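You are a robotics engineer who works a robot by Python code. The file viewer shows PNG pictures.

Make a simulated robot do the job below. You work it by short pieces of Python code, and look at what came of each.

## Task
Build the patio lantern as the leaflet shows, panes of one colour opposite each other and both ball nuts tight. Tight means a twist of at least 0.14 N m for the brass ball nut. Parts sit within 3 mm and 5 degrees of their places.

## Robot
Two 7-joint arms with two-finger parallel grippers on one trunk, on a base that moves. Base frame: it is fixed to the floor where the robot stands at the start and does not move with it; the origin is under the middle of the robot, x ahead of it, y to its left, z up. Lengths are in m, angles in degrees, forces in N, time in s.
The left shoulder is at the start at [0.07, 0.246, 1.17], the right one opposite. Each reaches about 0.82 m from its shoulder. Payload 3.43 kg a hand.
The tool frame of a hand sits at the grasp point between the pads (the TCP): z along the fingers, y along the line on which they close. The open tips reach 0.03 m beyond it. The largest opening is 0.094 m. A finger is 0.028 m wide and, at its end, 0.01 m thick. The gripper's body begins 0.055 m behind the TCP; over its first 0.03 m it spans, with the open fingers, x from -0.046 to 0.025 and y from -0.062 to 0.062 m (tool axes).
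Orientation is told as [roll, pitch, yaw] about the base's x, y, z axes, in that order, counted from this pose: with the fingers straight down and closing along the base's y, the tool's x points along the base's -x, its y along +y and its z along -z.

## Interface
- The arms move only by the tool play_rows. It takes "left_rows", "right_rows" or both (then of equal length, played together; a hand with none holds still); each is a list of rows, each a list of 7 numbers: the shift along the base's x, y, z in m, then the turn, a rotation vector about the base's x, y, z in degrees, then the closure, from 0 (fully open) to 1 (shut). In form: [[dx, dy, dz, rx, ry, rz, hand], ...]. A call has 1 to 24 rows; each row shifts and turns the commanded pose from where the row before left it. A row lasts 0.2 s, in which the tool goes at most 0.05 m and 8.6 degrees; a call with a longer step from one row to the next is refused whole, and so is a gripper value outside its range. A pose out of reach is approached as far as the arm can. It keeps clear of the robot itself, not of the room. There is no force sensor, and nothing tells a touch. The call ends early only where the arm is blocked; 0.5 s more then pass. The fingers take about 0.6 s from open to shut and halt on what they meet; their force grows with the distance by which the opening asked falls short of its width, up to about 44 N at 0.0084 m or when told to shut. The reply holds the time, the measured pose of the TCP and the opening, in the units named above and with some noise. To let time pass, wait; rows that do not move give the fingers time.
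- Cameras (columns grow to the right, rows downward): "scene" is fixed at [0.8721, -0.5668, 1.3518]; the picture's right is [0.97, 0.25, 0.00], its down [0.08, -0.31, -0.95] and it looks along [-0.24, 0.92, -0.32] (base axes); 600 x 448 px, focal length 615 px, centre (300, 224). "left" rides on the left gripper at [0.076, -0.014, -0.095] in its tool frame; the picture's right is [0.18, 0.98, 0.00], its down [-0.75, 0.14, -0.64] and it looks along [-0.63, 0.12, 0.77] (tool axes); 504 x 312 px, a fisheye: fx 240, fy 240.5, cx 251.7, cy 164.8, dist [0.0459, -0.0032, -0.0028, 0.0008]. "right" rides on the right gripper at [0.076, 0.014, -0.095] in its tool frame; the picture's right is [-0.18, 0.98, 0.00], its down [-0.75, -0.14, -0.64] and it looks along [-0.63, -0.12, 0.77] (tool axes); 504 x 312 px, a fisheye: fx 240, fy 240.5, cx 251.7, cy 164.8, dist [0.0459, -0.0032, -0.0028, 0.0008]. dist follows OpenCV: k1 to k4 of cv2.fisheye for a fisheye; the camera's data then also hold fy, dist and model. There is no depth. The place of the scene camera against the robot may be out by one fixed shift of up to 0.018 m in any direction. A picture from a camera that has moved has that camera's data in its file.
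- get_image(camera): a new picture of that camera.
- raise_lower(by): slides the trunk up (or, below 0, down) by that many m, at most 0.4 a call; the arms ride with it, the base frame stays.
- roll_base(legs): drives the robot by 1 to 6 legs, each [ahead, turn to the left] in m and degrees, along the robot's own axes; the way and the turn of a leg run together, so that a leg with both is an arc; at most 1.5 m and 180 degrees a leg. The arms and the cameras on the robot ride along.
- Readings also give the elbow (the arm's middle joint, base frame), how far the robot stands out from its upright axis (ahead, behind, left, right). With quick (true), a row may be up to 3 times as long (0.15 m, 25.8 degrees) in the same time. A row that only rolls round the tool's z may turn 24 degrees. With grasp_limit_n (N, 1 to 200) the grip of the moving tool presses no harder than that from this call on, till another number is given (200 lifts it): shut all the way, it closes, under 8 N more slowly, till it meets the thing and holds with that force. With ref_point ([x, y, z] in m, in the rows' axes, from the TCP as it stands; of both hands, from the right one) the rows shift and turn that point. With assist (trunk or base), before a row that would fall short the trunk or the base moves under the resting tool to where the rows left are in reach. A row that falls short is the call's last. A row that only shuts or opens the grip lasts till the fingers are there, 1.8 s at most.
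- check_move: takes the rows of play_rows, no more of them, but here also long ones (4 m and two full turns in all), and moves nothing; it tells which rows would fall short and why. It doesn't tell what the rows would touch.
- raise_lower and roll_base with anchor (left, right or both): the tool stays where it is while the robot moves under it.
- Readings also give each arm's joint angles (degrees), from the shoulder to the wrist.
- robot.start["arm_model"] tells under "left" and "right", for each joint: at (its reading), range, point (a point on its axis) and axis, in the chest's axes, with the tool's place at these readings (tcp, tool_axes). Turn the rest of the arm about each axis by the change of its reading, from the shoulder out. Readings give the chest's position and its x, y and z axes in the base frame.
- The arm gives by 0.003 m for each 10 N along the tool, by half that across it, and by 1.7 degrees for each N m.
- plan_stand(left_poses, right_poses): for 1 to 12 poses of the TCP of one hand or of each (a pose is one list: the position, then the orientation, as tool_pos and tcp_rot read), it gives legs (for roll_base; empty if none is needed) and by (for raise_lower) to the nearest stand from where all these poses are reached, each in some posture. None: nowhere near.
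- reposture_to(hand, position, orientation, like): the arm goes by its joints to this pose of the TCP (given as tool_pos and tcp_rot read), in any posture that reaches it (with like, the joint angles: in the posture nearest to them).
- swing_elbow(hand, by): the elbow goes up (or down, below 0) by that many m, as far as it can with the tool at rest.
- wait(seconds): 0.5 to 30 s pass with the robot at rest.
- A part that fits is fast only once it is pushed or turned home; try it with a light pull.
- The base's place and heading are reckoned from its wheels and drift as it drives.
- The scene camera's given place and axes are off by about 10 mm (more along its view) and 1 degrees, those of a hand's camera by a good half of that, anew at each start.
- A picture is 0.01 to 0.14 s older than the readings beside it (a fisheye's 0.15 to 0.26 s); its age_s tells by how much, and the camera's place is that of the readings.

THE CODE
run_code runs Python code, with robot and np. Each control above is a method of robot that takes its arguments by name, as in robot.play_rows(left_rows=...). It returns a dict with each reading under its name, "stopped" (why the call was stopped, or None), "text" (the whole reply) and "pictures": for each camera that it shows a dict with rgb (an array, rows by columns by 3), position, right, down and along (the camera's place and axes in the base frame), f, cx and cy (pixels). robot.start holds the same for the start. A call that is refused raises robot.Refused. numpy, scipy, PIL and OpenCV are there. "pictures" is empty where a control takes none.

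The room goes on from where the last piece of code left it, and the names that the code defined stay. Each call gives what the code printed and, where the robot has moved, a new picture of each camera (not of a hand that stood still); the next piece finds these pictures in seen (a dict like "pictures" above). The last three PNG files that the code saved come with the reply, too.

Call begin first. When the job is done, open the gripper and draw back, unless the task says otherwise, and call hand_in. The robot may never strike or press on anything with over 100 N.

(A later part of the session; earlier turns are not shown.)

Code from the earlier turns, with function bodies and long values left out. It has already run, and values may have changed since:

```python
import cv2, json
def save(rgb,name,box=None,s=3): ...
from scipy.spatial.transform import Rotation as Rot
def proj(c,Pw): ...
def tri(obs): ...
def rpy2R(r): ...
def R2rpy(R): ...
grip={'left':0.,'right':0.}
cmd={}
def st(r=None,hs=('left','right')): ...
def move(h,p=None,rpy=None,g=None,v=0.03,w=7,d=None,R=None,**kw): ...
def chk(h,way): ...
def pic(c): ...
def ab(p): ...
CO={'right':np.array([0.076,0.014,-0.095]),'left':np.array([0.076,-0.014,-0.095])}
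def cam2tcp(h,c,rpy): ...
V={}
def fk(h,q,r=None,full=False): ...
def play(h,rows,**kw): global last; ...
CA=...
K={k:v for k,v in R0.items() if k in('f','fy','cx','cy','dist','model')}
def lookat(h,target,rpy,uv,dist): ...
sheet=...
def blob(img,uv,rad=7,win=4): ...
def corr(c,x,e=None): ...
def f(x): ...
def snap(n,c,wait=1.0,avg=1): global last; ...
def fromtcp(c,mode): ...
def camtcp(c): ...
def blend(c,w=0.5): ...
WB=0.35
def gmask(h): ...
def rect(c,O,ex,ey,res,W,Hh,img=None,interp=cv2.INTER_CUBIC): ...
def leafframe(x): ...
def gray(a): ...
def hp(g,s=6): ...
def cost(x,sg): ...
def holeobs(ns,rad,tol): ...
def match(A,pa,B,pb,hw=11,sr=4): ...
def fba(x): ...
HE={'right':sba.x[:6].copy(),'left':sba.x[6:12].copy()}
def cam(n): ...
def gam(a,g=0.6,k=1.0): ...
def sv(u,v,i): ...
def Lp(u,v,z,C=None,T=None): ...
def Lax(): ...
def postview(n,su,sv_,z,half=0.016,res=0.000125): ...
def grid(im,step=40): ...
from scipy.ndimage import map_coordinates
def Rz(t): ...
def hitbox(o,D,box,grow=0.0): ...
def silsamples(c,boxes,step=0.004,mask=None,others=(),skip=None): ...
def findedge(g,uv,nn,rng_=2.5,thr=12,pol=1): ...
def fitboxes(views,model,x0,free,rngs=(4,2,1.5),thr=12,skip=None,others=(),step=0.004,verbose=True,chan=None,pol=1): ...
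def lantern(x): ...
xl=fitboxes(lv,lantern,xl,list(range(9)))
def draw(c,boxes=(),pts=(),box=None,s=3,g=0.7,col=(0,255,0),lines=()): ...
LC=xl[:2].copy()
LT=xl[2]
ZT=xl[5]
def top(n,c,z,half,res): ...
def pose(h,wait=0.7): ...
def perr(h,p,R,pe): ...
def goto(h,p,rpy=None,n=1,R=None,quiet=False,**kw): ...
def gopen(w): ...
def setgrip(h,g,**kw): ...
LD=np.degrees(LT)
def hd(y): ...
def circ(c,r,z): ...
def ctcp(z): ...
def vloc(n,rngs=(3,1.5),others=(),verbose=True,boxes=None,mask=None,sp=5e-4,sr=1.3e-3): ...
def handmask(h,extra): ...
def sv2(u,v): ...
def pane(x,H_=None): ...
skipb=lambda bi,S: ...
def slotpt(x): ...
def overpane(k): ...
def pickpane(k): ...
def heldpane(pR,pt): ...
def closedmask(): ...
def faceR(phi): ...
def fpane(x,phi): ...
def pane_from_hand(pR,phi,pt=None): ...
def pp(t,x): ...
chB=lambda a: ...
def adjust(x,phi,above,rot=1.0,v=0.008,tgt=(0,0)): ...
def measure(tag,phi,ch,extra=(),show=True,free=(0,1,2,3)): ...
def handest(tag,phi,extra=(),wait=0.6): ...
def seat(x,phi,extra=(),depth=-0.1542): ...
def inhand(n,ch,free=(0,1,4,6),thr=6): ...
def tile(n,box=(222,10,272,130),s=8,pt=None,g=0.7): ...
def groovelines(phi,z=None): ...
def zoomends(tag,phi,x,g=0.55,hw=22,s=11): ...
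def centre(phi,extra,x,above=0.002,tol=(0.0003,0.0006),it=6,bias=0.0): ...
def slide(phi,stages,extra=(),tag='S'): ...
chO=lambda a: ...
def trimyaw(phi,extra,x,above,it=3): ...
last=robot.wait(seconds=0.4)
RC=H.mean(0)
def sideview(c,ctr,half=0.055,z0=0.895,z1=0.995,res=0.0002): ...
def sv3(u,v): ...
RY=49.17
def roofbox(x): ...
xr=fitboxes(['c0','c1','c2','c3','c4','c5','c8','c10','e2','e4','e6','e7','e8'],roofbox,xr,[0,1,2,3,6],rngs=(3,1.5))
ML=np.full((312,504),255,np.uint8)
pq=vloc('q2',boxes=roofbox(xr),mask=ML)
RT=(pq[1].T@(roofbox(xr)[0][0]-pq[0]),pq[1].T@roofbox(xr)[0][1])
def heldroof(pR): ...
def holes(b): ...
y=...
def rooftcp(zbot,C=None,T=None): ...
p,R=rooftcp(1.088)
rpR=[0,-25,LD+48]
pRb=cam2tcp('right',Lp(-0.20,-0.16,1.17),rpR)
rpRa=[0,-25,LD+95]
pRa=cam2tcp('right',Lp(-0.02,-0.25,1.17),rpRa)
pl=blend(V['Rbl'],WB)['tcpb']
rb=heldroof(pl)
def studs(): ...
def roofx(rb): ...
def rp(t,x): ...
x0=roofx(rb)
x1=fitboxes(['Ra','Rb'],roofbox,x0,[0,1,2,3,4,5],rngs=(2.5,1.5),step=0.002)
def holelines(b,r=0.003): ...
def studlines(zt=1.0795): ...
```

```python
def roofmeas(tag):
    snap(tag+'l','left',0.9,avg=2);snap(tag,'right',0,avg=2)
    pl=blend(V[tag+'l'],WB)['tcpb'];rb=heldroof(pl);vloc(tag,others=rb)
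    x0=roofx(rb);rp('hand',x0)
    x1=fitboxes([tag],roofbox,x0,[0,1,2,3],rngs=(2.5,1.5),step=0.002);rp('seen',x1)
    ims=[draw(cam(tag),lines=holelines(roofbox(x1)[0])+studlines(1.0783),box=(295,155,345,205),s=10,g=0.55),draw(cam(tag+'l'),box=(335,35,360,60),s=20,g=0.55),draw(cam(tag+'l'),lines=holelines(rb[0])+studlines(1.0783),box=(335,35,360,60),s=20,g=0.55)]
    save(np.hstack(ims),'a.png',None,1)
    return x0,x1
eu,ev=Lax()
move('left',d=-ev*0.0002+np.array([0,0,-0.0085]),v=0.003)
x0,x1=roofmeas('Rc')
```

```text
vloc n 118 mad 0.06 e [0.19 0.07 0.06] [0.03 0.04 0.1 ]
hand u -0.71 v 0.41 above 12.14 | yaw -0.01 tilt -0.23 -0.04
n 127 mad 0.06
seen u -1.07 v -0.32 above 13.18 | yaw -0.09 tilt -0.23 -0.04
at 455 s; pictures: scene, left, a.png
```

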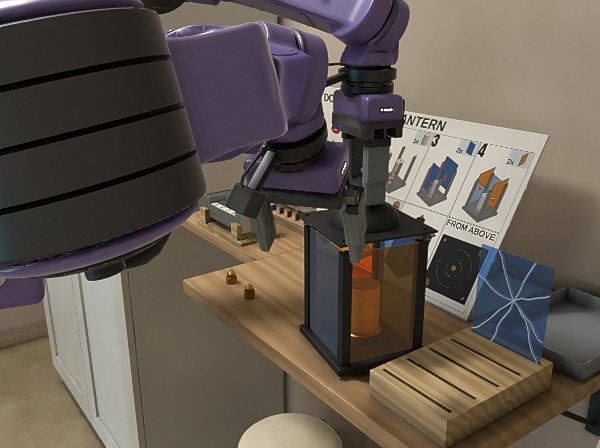

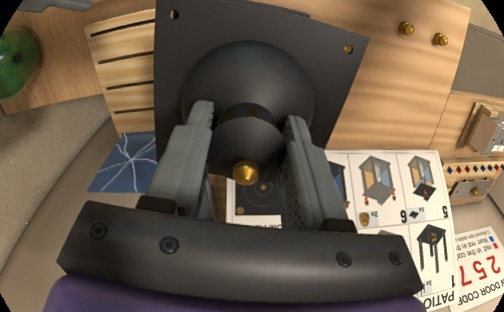

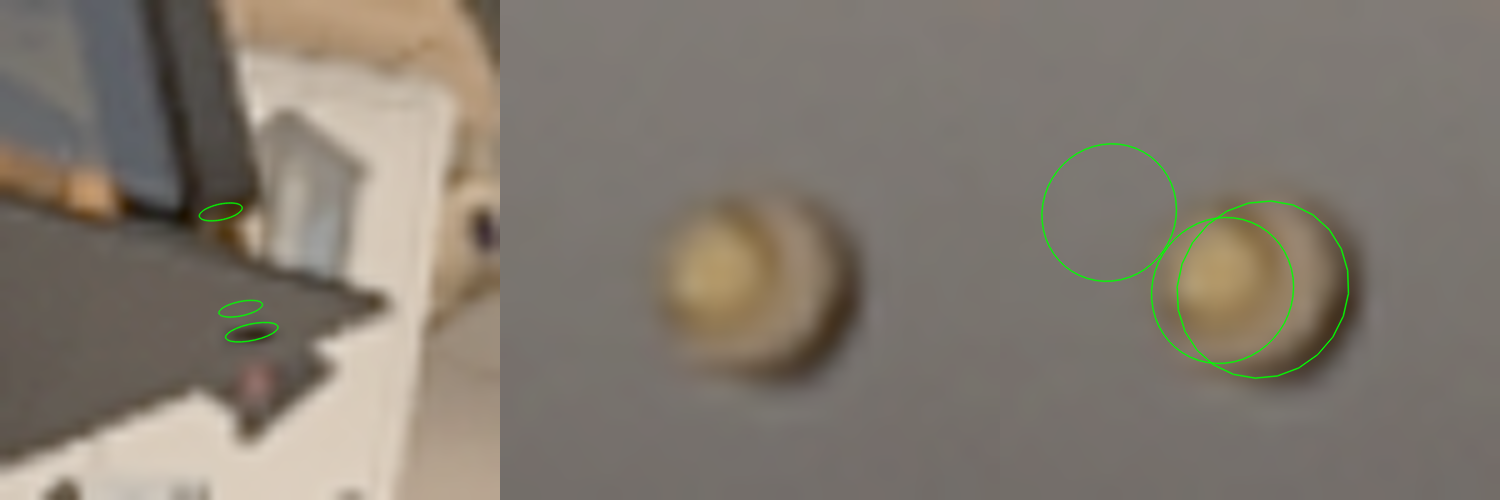

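```python
move('left',d=eu*0.0003+np.array([0,0,-0.0075]),v=0.0015)
x0,x1=roofmeas('Rd')
save(pic('scene')['rgb'],'b.png',(290,180,450,280),8)
```

```text
vloc n 111 mad 0.06 e [0.22 0.02 0.1 ] [0.02 0.03 0.11]
hand u -0.26 v 0.21 above 4.43 | yaw -0.08 tilt -0.22 -0.01
n 114 mad 0.065
seen u -0.96 v -0.08 above 5.95 | yaw -0.04 tilt -0.22 -0.01
at 458 s; pictures: scene, left, a.png, b.png
```

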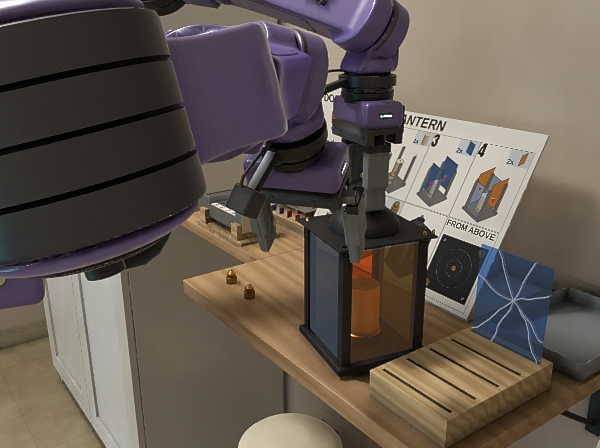

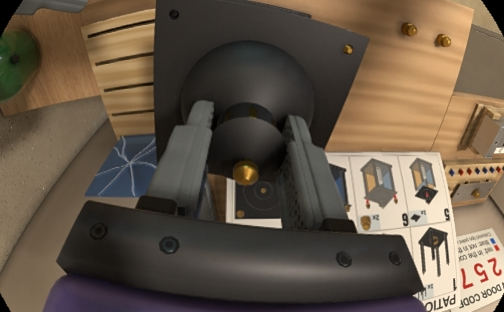

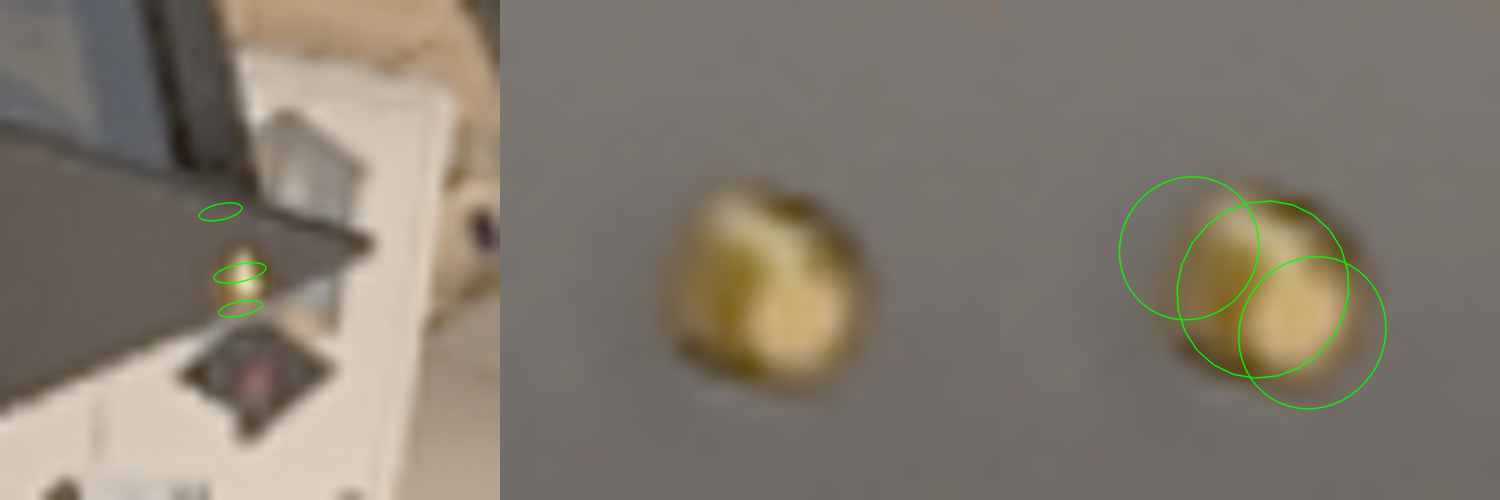

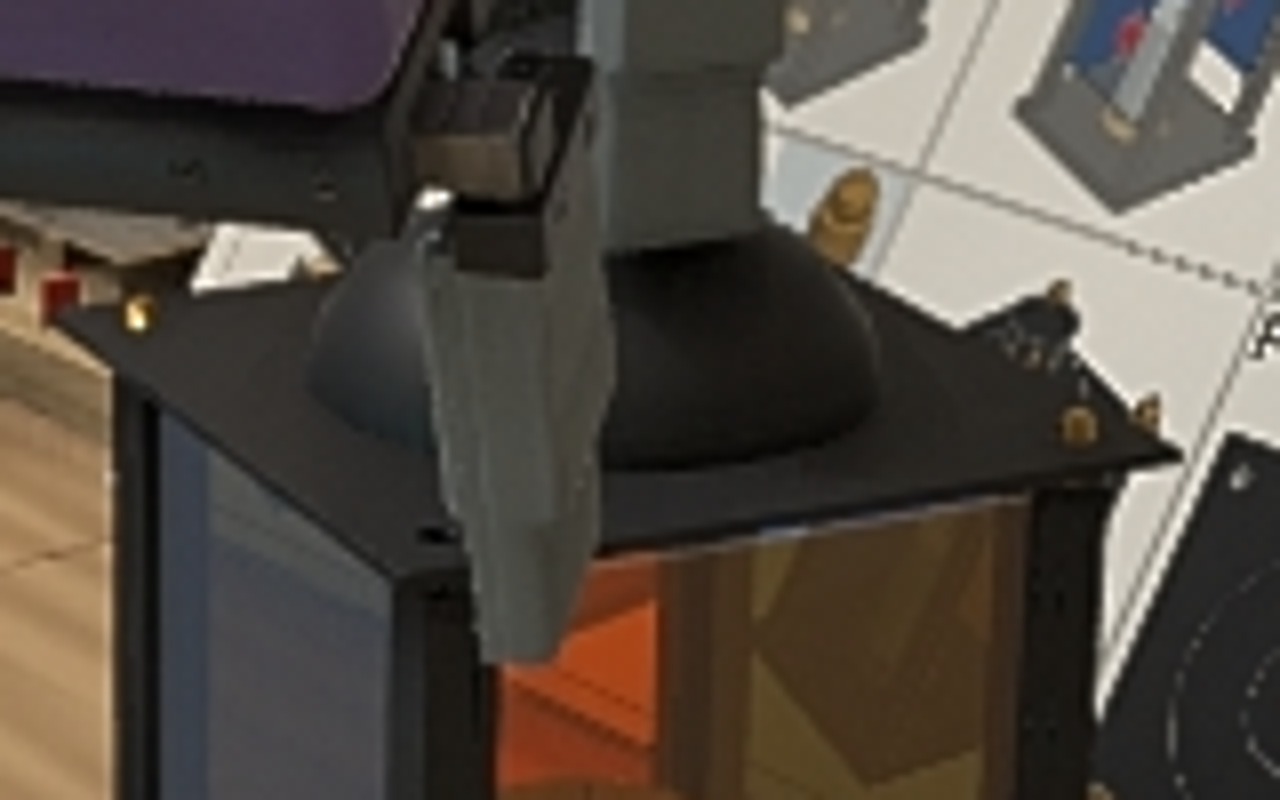

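```python
move('left',d=np.array([0,0,-0.0062]),v=0.0015)
x0,x1=roofmeas('Re')
play('left',[[0,0,0,0,0,0,gopen(0.06)]])
move('left',d=[0,0,0.06],v=0.012)
snap('Rfl','left',avg=2);snap('Rf','right',0,avg=2)
xs=np.r_[LC,ZT+0.001,LT,0,0,0.0678,0.001]
vloc('Rf',others=roofbox(xs))
x1=fitboxes(['Rf'],roofbox,xs,[0,1,2,3,4,5],rngs=(2.5,1.5),step=0.002);rp('seen',x1)
save(draw(cam('Rf'),roofbox(xs),box=(160,120,360,230),s=7,g=0.55),'a.png',None,1)
save(pic('scene')['rgb'],'b.png',(290,180,450,280),8)
```

```text
vloc n 109 mad 0.06 e [0.34 0.01 0.01] [0.02 0.04 0.13]
hand u -0.83 v 0.47 above 0.60 | yaw -0.09 tilt 0.06 0.06
n 123 mad 0.069
seen u -0.81 v 0.25 above 1.27 | yaw -0.04 tilt 0.06 0.06
 vloc n 108 mad 0.06 e [ 0.47  0.01 -0.  ] [0.02 0.05 0.15]
n 129 mad 0.064
seen u -0.50 v 0.42 above 1.15 | yaw -0.03 tilt 0.12 0.05
at 463 s; pictures: scene, left, a.png, b.png
```

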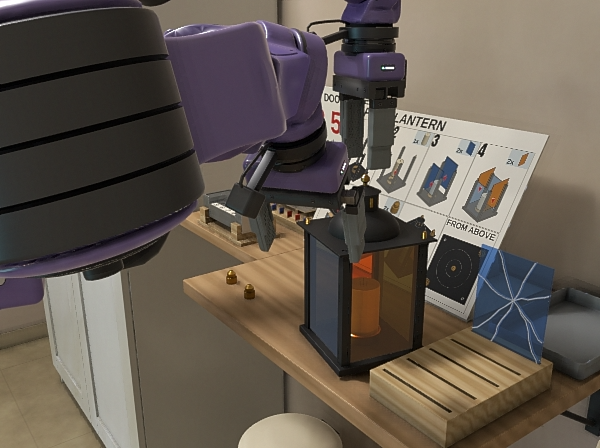

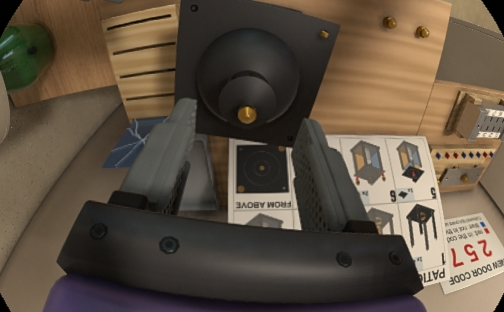

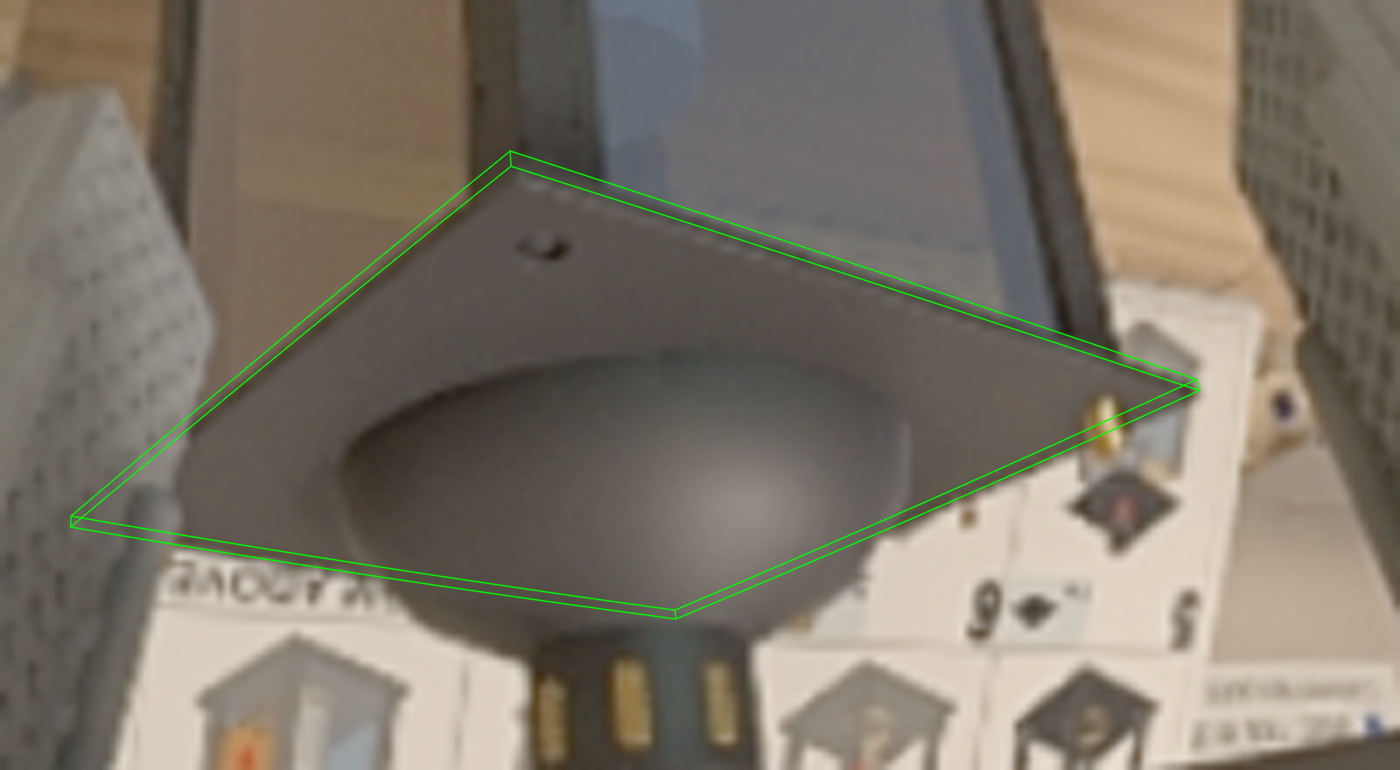

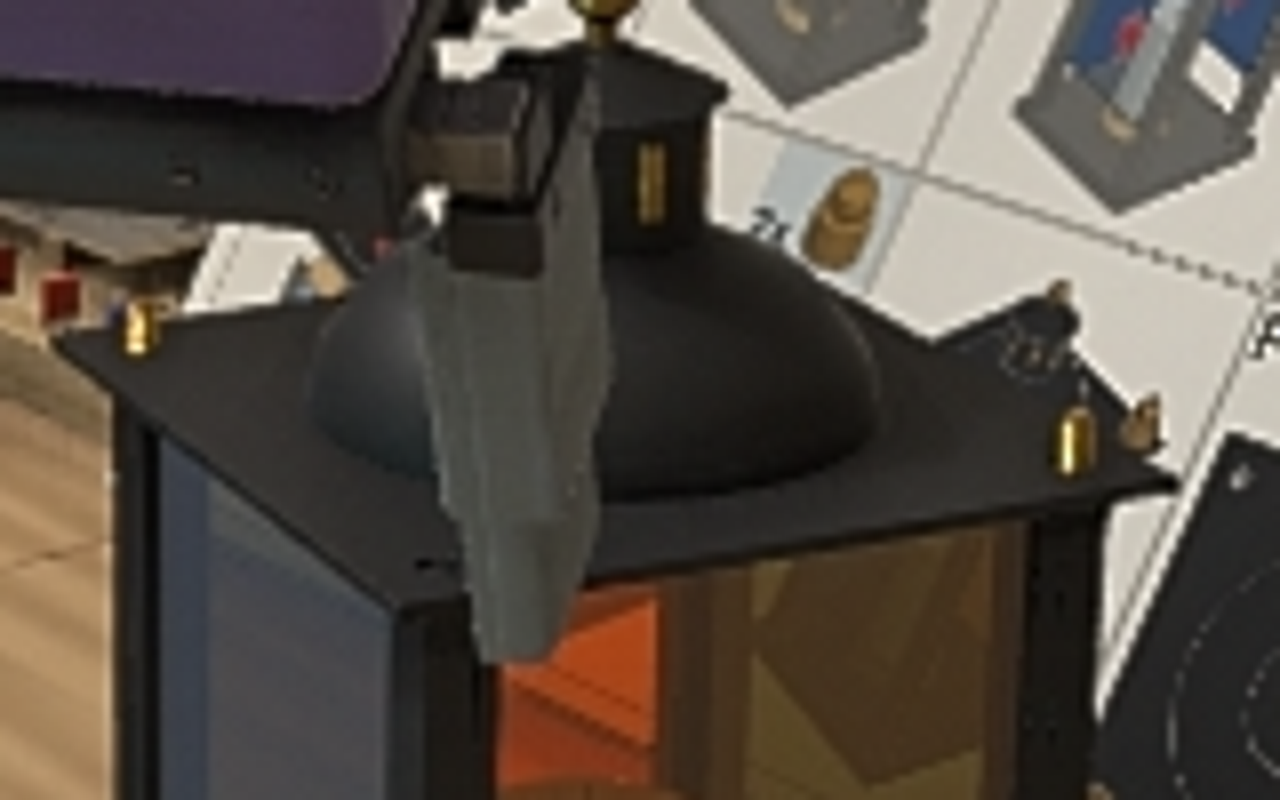

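```python
move('right',Lp(-0.13,-0.17,1.13),rpR)
S1,S2=studs()
move('left',[S1[0],S1[1],1.21],[0,0,LD],g=gopen(0.028))
move('left',[S1[0],S1[1],1.21],[0,0,110])
goto('left',[S1[0],S1[1],1.135],[0,0,110],v=0.015);st();print(last['text'])
def rollrows(h,ang,step=20,g=None):
    n=int(np.ceil(abs(ang)/step-1e-9));ax=-cmd[h][1][:,2]
    return [[0,0,0,*map(float,ax*ang/n),grip[h] if g is None else g] for i in range(n)]
print(robot.check_move(left_rows=rollrows('left',-320))['text'])
```

```text
err [-0.53 -0.13  0.3 ] [ 0.19  0.11 -0.2 ]
left [0.6806, 0.1862, 1.1361] [0.0, 0.2, 110.1] open 0.028 J [149.2, -8.6, 37.9, 91.6, 5.2, -69.9, 138.8] elb [0.3825, 0.2257, 1.4724]
right [0.7574, -0.042, 1.1308] [0.2, -25.1, 84.6] open 0.0937 J [133.0, 91.3, 60.6, 137.6, -53.1, -88.9, 23.6] elb [0.6747, -0.4452, 1.2428]
t 470.4 stopped None base [0.2952, -0.0549, 34.9] chest [0.2944, -0.0575, 1.2389]
t: 470.4
left_tool_pos: [0.6806, 0.1862, 1.1361]
left_tcp_rot: [0.0, 0.2, 110.1]
left_opening: 0.028
left_joint angles: [149.2, -8.6, 37.9, 91.6, 5.2, -69.9, 138.8]
left_elbow: [0.3825, 0.2257, 1.4724]
right_tool_pos: [0.7574, -0.042, 1.1308]
right_tcp_rot: [0.2, -25.1, 84.6]
right_opening: 0.0937
right_joint angles: [133.0, 91.3, 60.6, 137.6, -53.1, -88.9, 23.6]
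right_elbow: [0.6747, -0.4452, 1.2428]
left joints allow a turn about the tool's z of: [360.0, -40.0]
trunk travel left (down, up): [-0.818, 0.022]
robot x, y, heading: [0.2952, -0.0549, 34.9]
stands out: [0.515, 0.272, 0.309, 0.604]
chest position: [0.2944, -0.0575, 1.2389]
chest axes: [[0.8207, 0.5714, -0.0001], [-0.5714, 0.8207, 0.0003], [0.0002, -0.0002, 1.0]]
every row is in reach
at 470 s; pictures: scene, right, left
```

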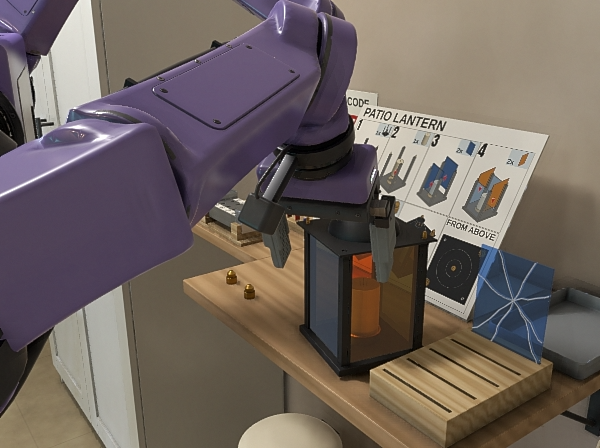

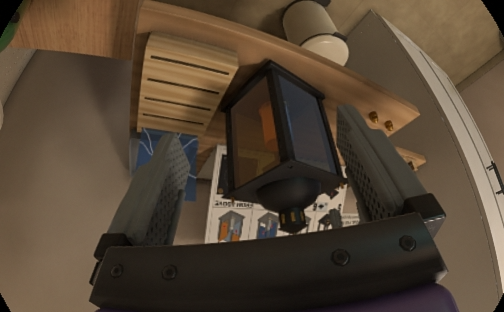

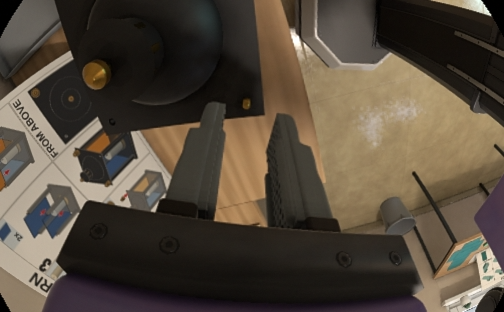

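```python
def fakecam(h,p,rpy):
    R=rpy2R(rpy);c=dict(K);c['position']=np.array(p)+R@CO[h];c['right'],c['down'],c['along']=(R@CA[h]).T;return corr(c,HE[h])
ca=fakecam('right',[0.7597,-0.0638,1.2429],[-0.3,-0.5,30.4]);cb=fakecam('right',[0.6609,0.0493,1.2801],[0,0.2,19.7])
print('kettle lid',tri([(ca,(48,108)),(cb,(47,163))]))
print('right arm pts',fk('right',last['right_joint angles'],full=True)[2][2:6])
snap('T0','left',0.6)
for i in range(1,6):
    play('left',rollrows('left',-64));c=snap('T%d'%i,'left',0.7);print(last['left_joint angles'],last['left_tool_pos'],last['left_tcp_rot'],last['chest position'])
sheet(['T%d'%i for i in range(6)],'a.png')
```

```text
kettle lid (array([ 0.8964, -0.347 ,  1.0627]), [array([-0.7, -1.3]), array([0.7, 0.9])])
right arm pts [[ 0.541  -0.292   1.2374]
 [ 0.6779 -0.4442  1.2412]
 [ 0.7212 -0.3445  1.2642]
 [ 0.7517 -0.1225  1.303 ]]
[138.7, 1.8, 49.9, 91.2, -13.0, -77.0, 90.5] [0.6809, 0.186, 1.1356] [0.0, 0.3, 46.3] [0.2943, -0.0575, 1.2388]
[126.6, 9.7, 63.7, 91.2, -26.7, -88.3, 40.6] [0.6815, 0.1848, 1.1346] [0.0, 0.3, -17.9] [0.2943, -0.0575, 1.2387]
[114.3, 13.9, 77.4, 91.1, -35.2, -101.1, -12.0] [0.682, 0.1849, 1.1349] [-0.2, 0.3, -81.7] [0.2929, -0.0573, 1.2375]
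[102.4, 15.2, 90.5, 91.3, -40.3, -114.6, -66.2] [0.6816, 0.1853, 1.1347] [-0.2, 0.2, -145.8] [0.2936, -0.0574, 1.2367]
[91.5, 14.2, 102.7, 91.4, -42.0, -129.0, -120.7] [0.6812, 0.1851, 1.1344] [-0.1, 0.2, 150.2] [0.294, -0.0574, 1.2347]
at 481 s; pictures: scene, left, a.png
```

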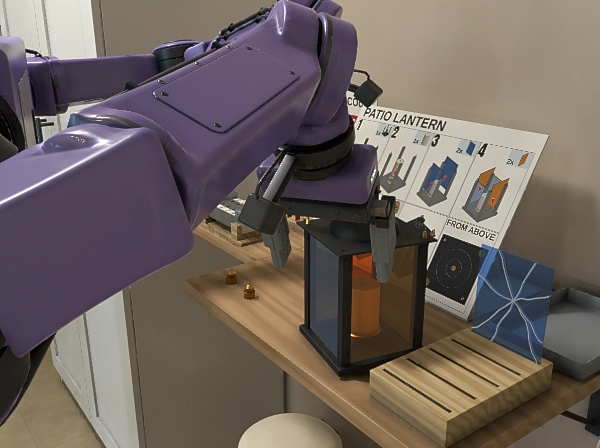

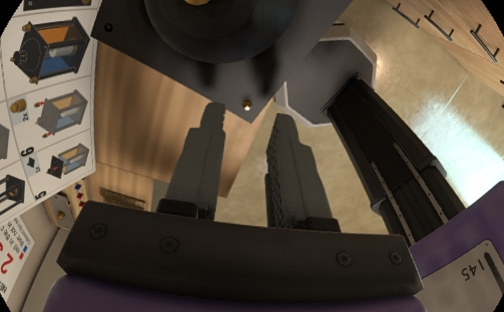

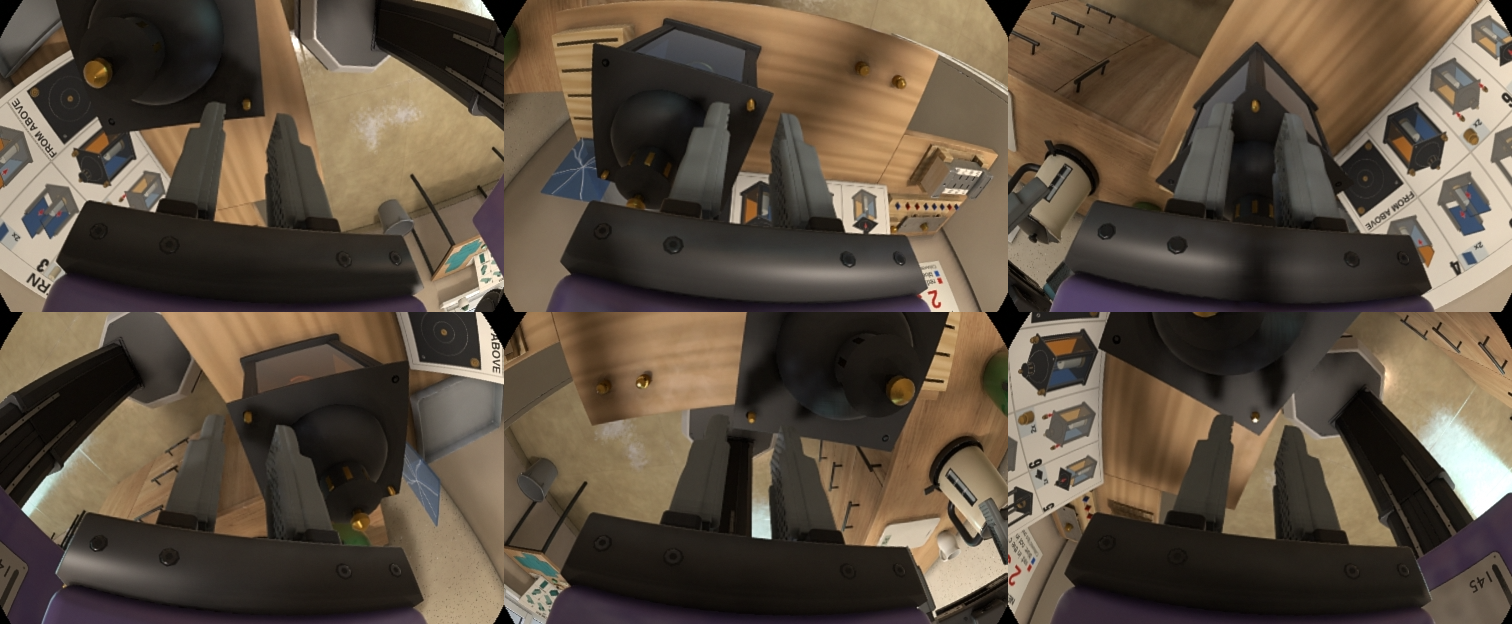

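```python
def axislines(c,pR,zs,r):
    p,R=pR;L=[]
    for z in zs:
        q=p+R[:,2]*(z-p[2])/R[2,2];L.append(circ(q,r,z))
    return L
ims=[];ims2=[]
for i in range(6):
    n='T%d'%i;c=corr(blend(V[n],WB),HE['left']);pR=blend(V[n],WB)['tcpb']
    ims.append(draw(c,lines=axislines(c,pR,[1.0783],0.0015)+axislines(c,pR,[1.0695],0.0035),box=(236,92,258,116),s=12))
    ims2.append(draw(c,lines=[circ(S1,0.0015,1.0783),circ(S1,0.0035,1.0695)],box=(236,92,258,116),s=12))
save(np.vstack([np.hstack(ims),np.hstack(ims2)]),'a.png',None,1)
play('left',rollrows('left',250));st(hs=['left'])
```

```text
left [0.6813, 0.1854, 1.1342] [0.2, 0.5, 40.4] open 0.028 J [137.2, 2.9, 51.6, 91.0, -14.8, -78.4, 86.5] elb [0.3888, 0.2983, 1.4384]
t 484.1 stopped None base [0.2952, -0.0549, 34.9] chest [0.2938, -0.0583, 1.2387]
at 484 s; pictures: scene, left, a.png
```

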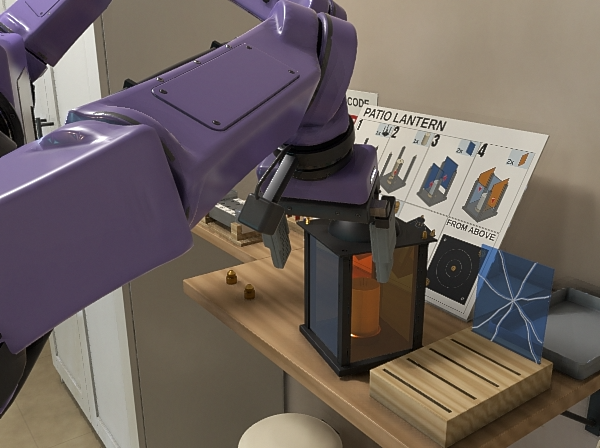

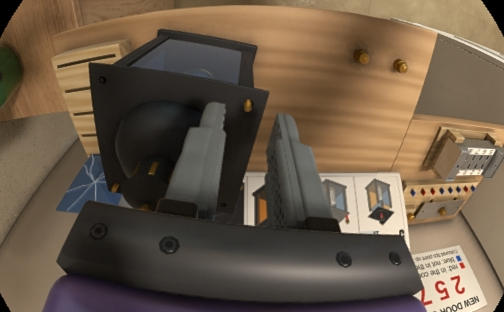

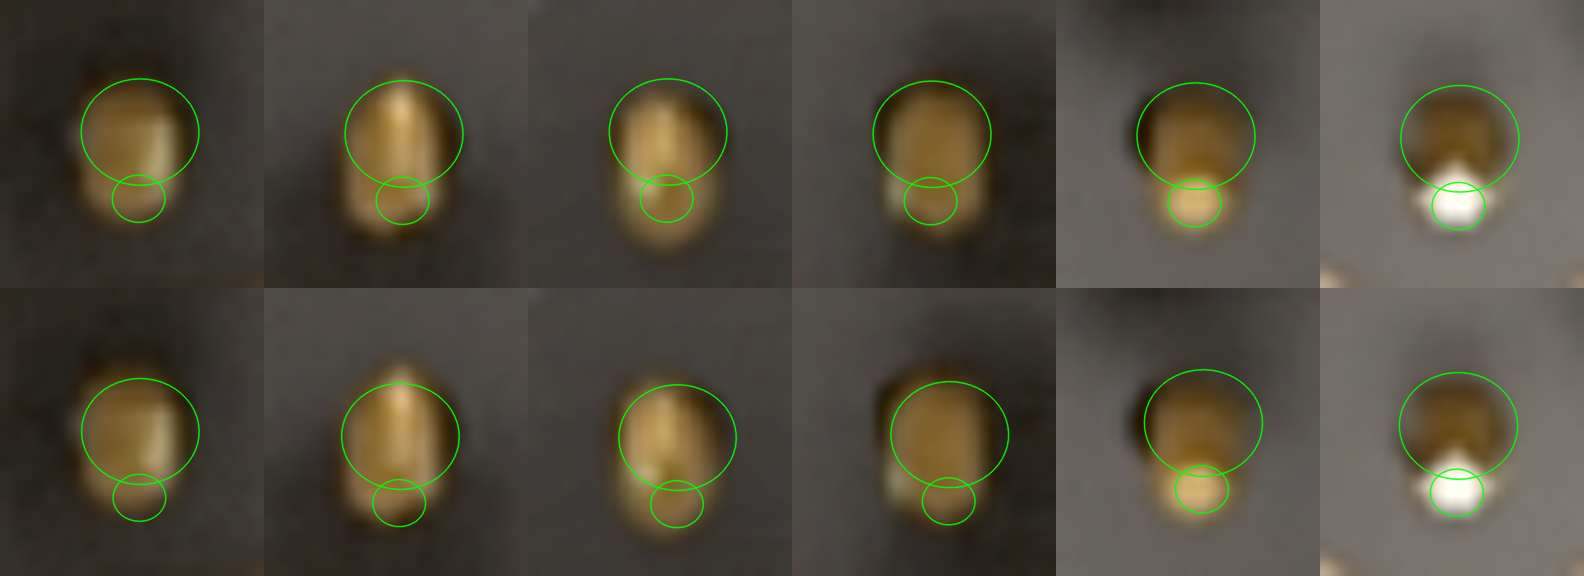

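```python
def nutlines(c,z0,R=None):
    return [circ(c,0.0089,z0),circ(c,0.0089,z0+0.0115),circ(c,0.0073,z0+0.0185),circ(c,0.003,z0+0.0255)]
def lateral(c,ctr,zs,r,half=0.016,ch=2,show=None):
    """sideways offset of a turned part from ctr in view c, from its left and right outline"""
    d=np.array([ctr[0],ctr[1],0])-c['position'];d[2]=0;d/=np.linalg.norm(d);ex=np.array([d[1],-d[0],0])
    ts=np.arange(-half,half,0.00005);g=c['rgb'][...,ch].astype(float)
    pr=np.mean([map_coordinates(g,proj(c,np.array([ctr[0],ctr[1],z])+ts[:,None]*ex)[:,::-1].T,order=3) for z in zs],0)
    dd=np.r_[np.zeros(8),pr[16:]-pr[:-16],np.zeros(8)]
    l=np.where(np.abs(ts+r)<0.003,-dd,-1e9).argmax();rr=np.where(np.abs(ts-r)<0.003,dd,-1e9).argmax()
    return ex,(ts[l]+ts[rr])/2,ts[rr]-ts[l]
def fixnut(ns,ctr):
    for it in range(2):
        o=[lateral(cam(n),ctr,np.arange(0.903,0.911,0.001),0.0089) for n in ns]
        d=np.linalg.lstsq(np.array([a[0][:2] for a in o]),np.array([a[1] for a in o]),rcond=None)[0];ctr=np.array([ctr[0]+d[0],ctr[1]+d[1],0.9])
    print('nut',ctr,'res',[round((a[1]-a[0][:2]@d)*1e3,2) for a in o],'dia',[round(a[2]*1e3,1) for a in o]);return ctr
def overnut(ctr,tag):
    move('left',[ctr[0],ctr[1],1.10],[0,0,0],g=gopen(0.036))
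    goto('left',[ctr[0],ctr[1],0.975],[0,0,-45],v=0.025,n=0);snap(tag+'a','left',avg=2)
    play('left',rollrows('left',90));snap(tag+'b','left',avg=2);st(hs=['left'])
    ctr=fixnut([tag+'a',tag+'b'],ctr)
    save(np.hstack([np.vstack([draw(cam(tag+k),box=(222,80,272,130),s=10),draw(cam(tag+k),lines=nutlines(ctr,0.900),box=(222,80,272,130),s=10)]) for k in 'ab']),'a.png',None,1)
    return ctr
move('left',d=[0,0,0.03])
move('left',[0.60,0.25,1.16],[0,0,20])
nutB=overnut(np.array([0.5571,0.2804,0.9]),'NB')
```

```text
left [0.5571, 0.2803, 0.9736] [0.2, 0.4, 44.9] open 0.0361 J [127.2, 26.0, 38.0, 119.4, -55.4, -55.9, 94.9] elb [0.3324, 0.4057, 1.3807]
t 493.1 stopped None base [0.2952, -0.0549, 34.9] chest [0.2934, -0.0572, 1.2378]
nut [0.5601 0.28   0.9   ] res [np.float64(0.0), np.float64(0.0)] dia [np.float64(17.5), np.float64(20.0)]
at 493 s; pictures: scene, left, a.png
```

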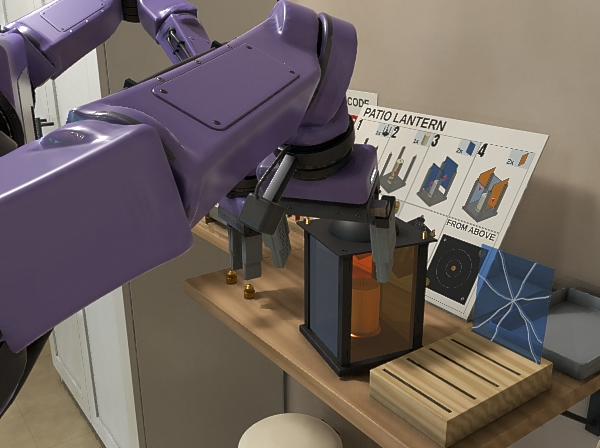

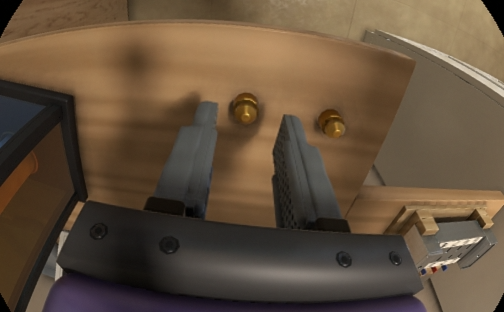

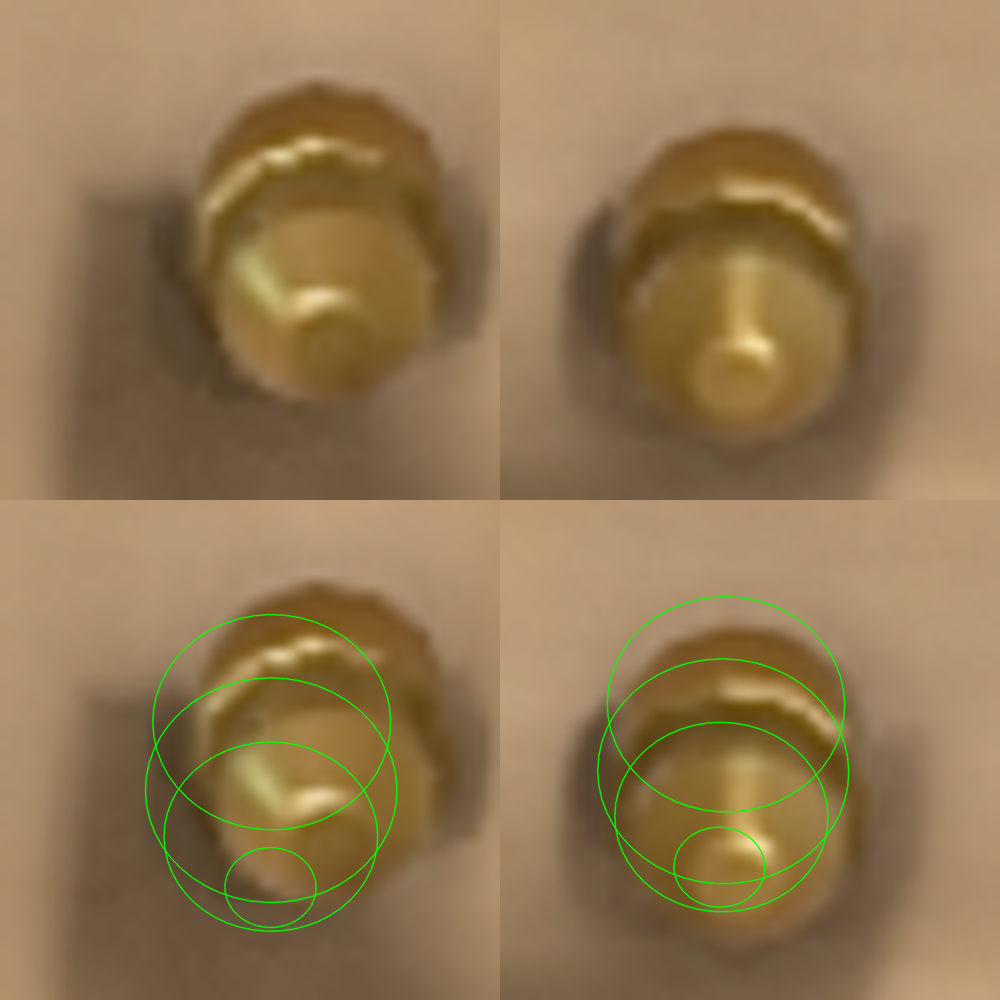

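```python
def lateral(c,ctr,zs,r,half=0.018,win=0.004):
    d=np.array([ctr[0],ctr[1],0])-c['position'];d[2]=0;d/=np.linalg.norm(d);ex=np.array([d[1],-d[0],0])
    ts=np.arange(-half,half,0.00005);a=c['rgb'].astype(float);g=(a[...,2]+3)/(a[...,0]+3)
    pr=np.mean([map_coordinates(g,proj(c,np.array([ctr[0],ctr[1],z])+ts[:,None]*ex)[:,::-1].T,order=3) for z in zs],0)
    dd=np.r_[np.zeros(12),pr[24:]-pr[:-24],np.zeros(12)]
    l=np.where(np.abs(ts+r)<win,-dd,-1e9).argmax();rr=np.where(np.abs(ts-r)<win,dd,-1e9).argmax()
    return ex,(ts[l]+ts[rr])/2,ts[rr]-ts[l]
tp=tri([(cam('NBa'),(254.4,113.8)),(cam('NBb'),(245.3,117.3))]);print(tp)
nutB=fixnut(['NBa','NBb','n3','n4'],tp[0]);nutB=fixnut(['NBa','NBb'],nutB)
save(np.hstack([draw(cam('NB'+k),lines=nutlines(nutB,0.900),box=(222,80,272,130),s=10) for k in 'ab']),'a.png',None,1)
```

```text
(array([0.5615, 0.2836, 0.9205]), [array([-0.2, -0.3]), array([-0.3,  0.3])])
nut [0.5621 0.2837 0.9   ] res [np.float64(-0.1), np.float64(-0.46), np.float64(-0.23), np.float64(0.7)] dia [np.float64(17.9), np.float64(18.9), np.float64(18.2), np.float64(17.7)]
nut [0.5618 0.2841 0.9   ] res [np.float64(0.0), np.float64(-0.0)] dia [np.float64(17.8), np.float64(18.8)]
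at 493 s; pictures: a.png
```

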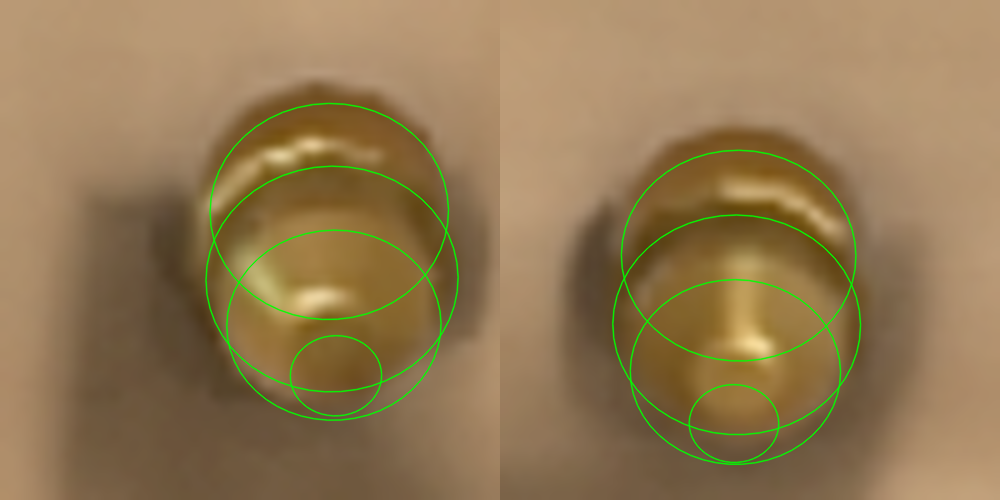

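```python
def nutlines(c,z0):
    return [circ(c,0.0091,z0),circ(c,0.0091,z0+0.010),circ(c,0.0073,z0+0.016),circ(c,0.003,z0+0.0215)]
def heldnut(pR,off):
    p,R=pR;t=np.linspace(0,2*np.pi,50)
    return [np.array([p+R@(off+np.array([r*np.cos(a),r*np.sin(a),-z])) for a in t]) for r,z in[(0.0091,0),(0.0091,0.010),(0.0073,0.016),(0.003,0.0215)]]
nutB=np.array([0.5615,0.2837,0.9])
goto('left',[nutB[0],nutB[1],0.96],[0,0,45],v=0.01,n=0)
goto('left',[nutB[0],nutB[1],0.9345],[0,0,45],v=0.006)
c=snap('NB2','left',avg=2);pR=blend(c,WB)['tcpb'];print(pR[1].T@(nutB-pR[0]),R2rpy(pR[1]))
def nuttile(n,off=None,world=None,box=(217,100,277,160),s=9,g=0.7):
    c=corr(blend(V[n],WB),HE['left']);pR=blend(V[n],WB)['tcpb']
    return np.vstack([draw(c,box=box,s=s,g=g),draw(c,lines=heldnut(pR,off) if off is not None else nutlines(world,0.9),box=box,s=s,g=g)])
save(np.hstack([nuttile('NB2',world=nutB),nuttile('NB2',off=np.array([0,0,0.0345]))]),'a.png',None,1)
```

```text
err [-0.57  0.02 -0.01] [-0.07  0.32 -0.08]
[0.0004 0.0004 0.0338] [-0.2199 -0.145  45.4396]
at 497 s; pictures: scene, left, a.png
```

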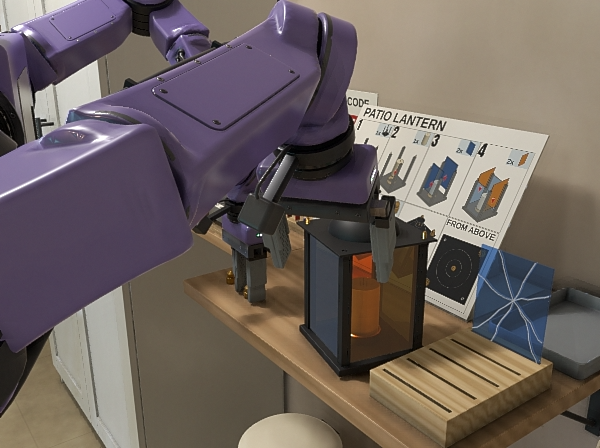

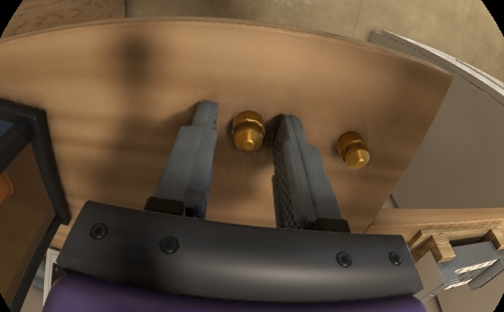

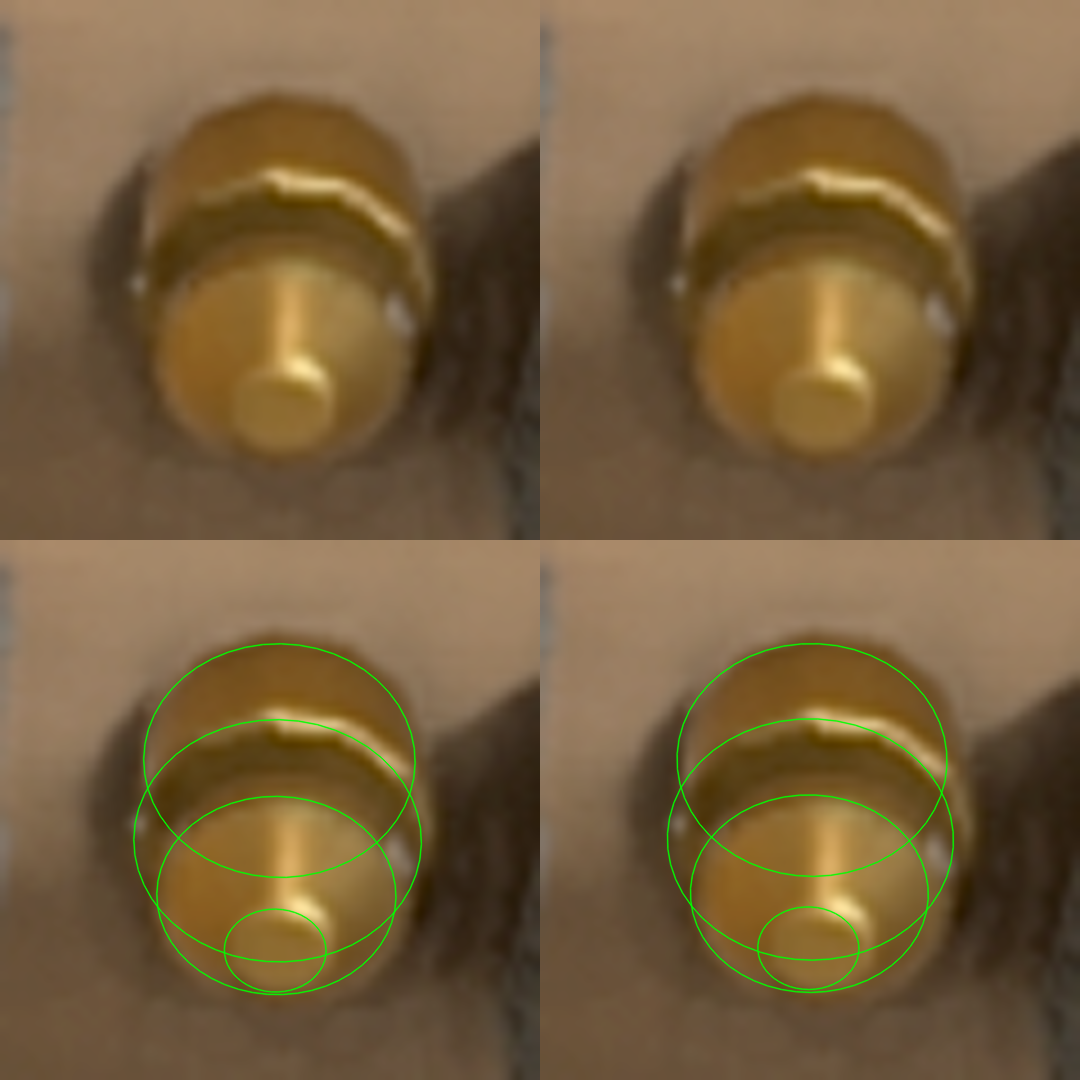

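```python
R=cmd['left'][1]
move('left',d=np.array([0,0,-0.0028])+R[:,1]*0.0005+R[:,0]*0.0002,v=0.002)
snap('NB3','left',0.6)
play('left',[[0,0,0,0,0,0,gopen(w)] for w in (0.029,0.023)])
print(setgrip('left',1.0,grasp_limit_n=15))
c=snap('NB4','left',avg=2);pR=blend(c,WB)['tcpb'];print(pR[1].T@(nutB-pR[0]),last['left_opening'])
move('left',d=[0,0,0.03],v=0.008)
c=snap('NB5','left',avg=2);print(last['left_opening'])
NO=np.array([0,0,0.0317])
save(np.hstack([nuttile(n,off=NO) for n in('NB3','NB4','NB5')]),'a.png',None,1)
```

```text
0.0176
[ 0.     -0.0002  0.0302] 0.0176
0.0176
at 504 s; pictures: scene, left, a.png
```

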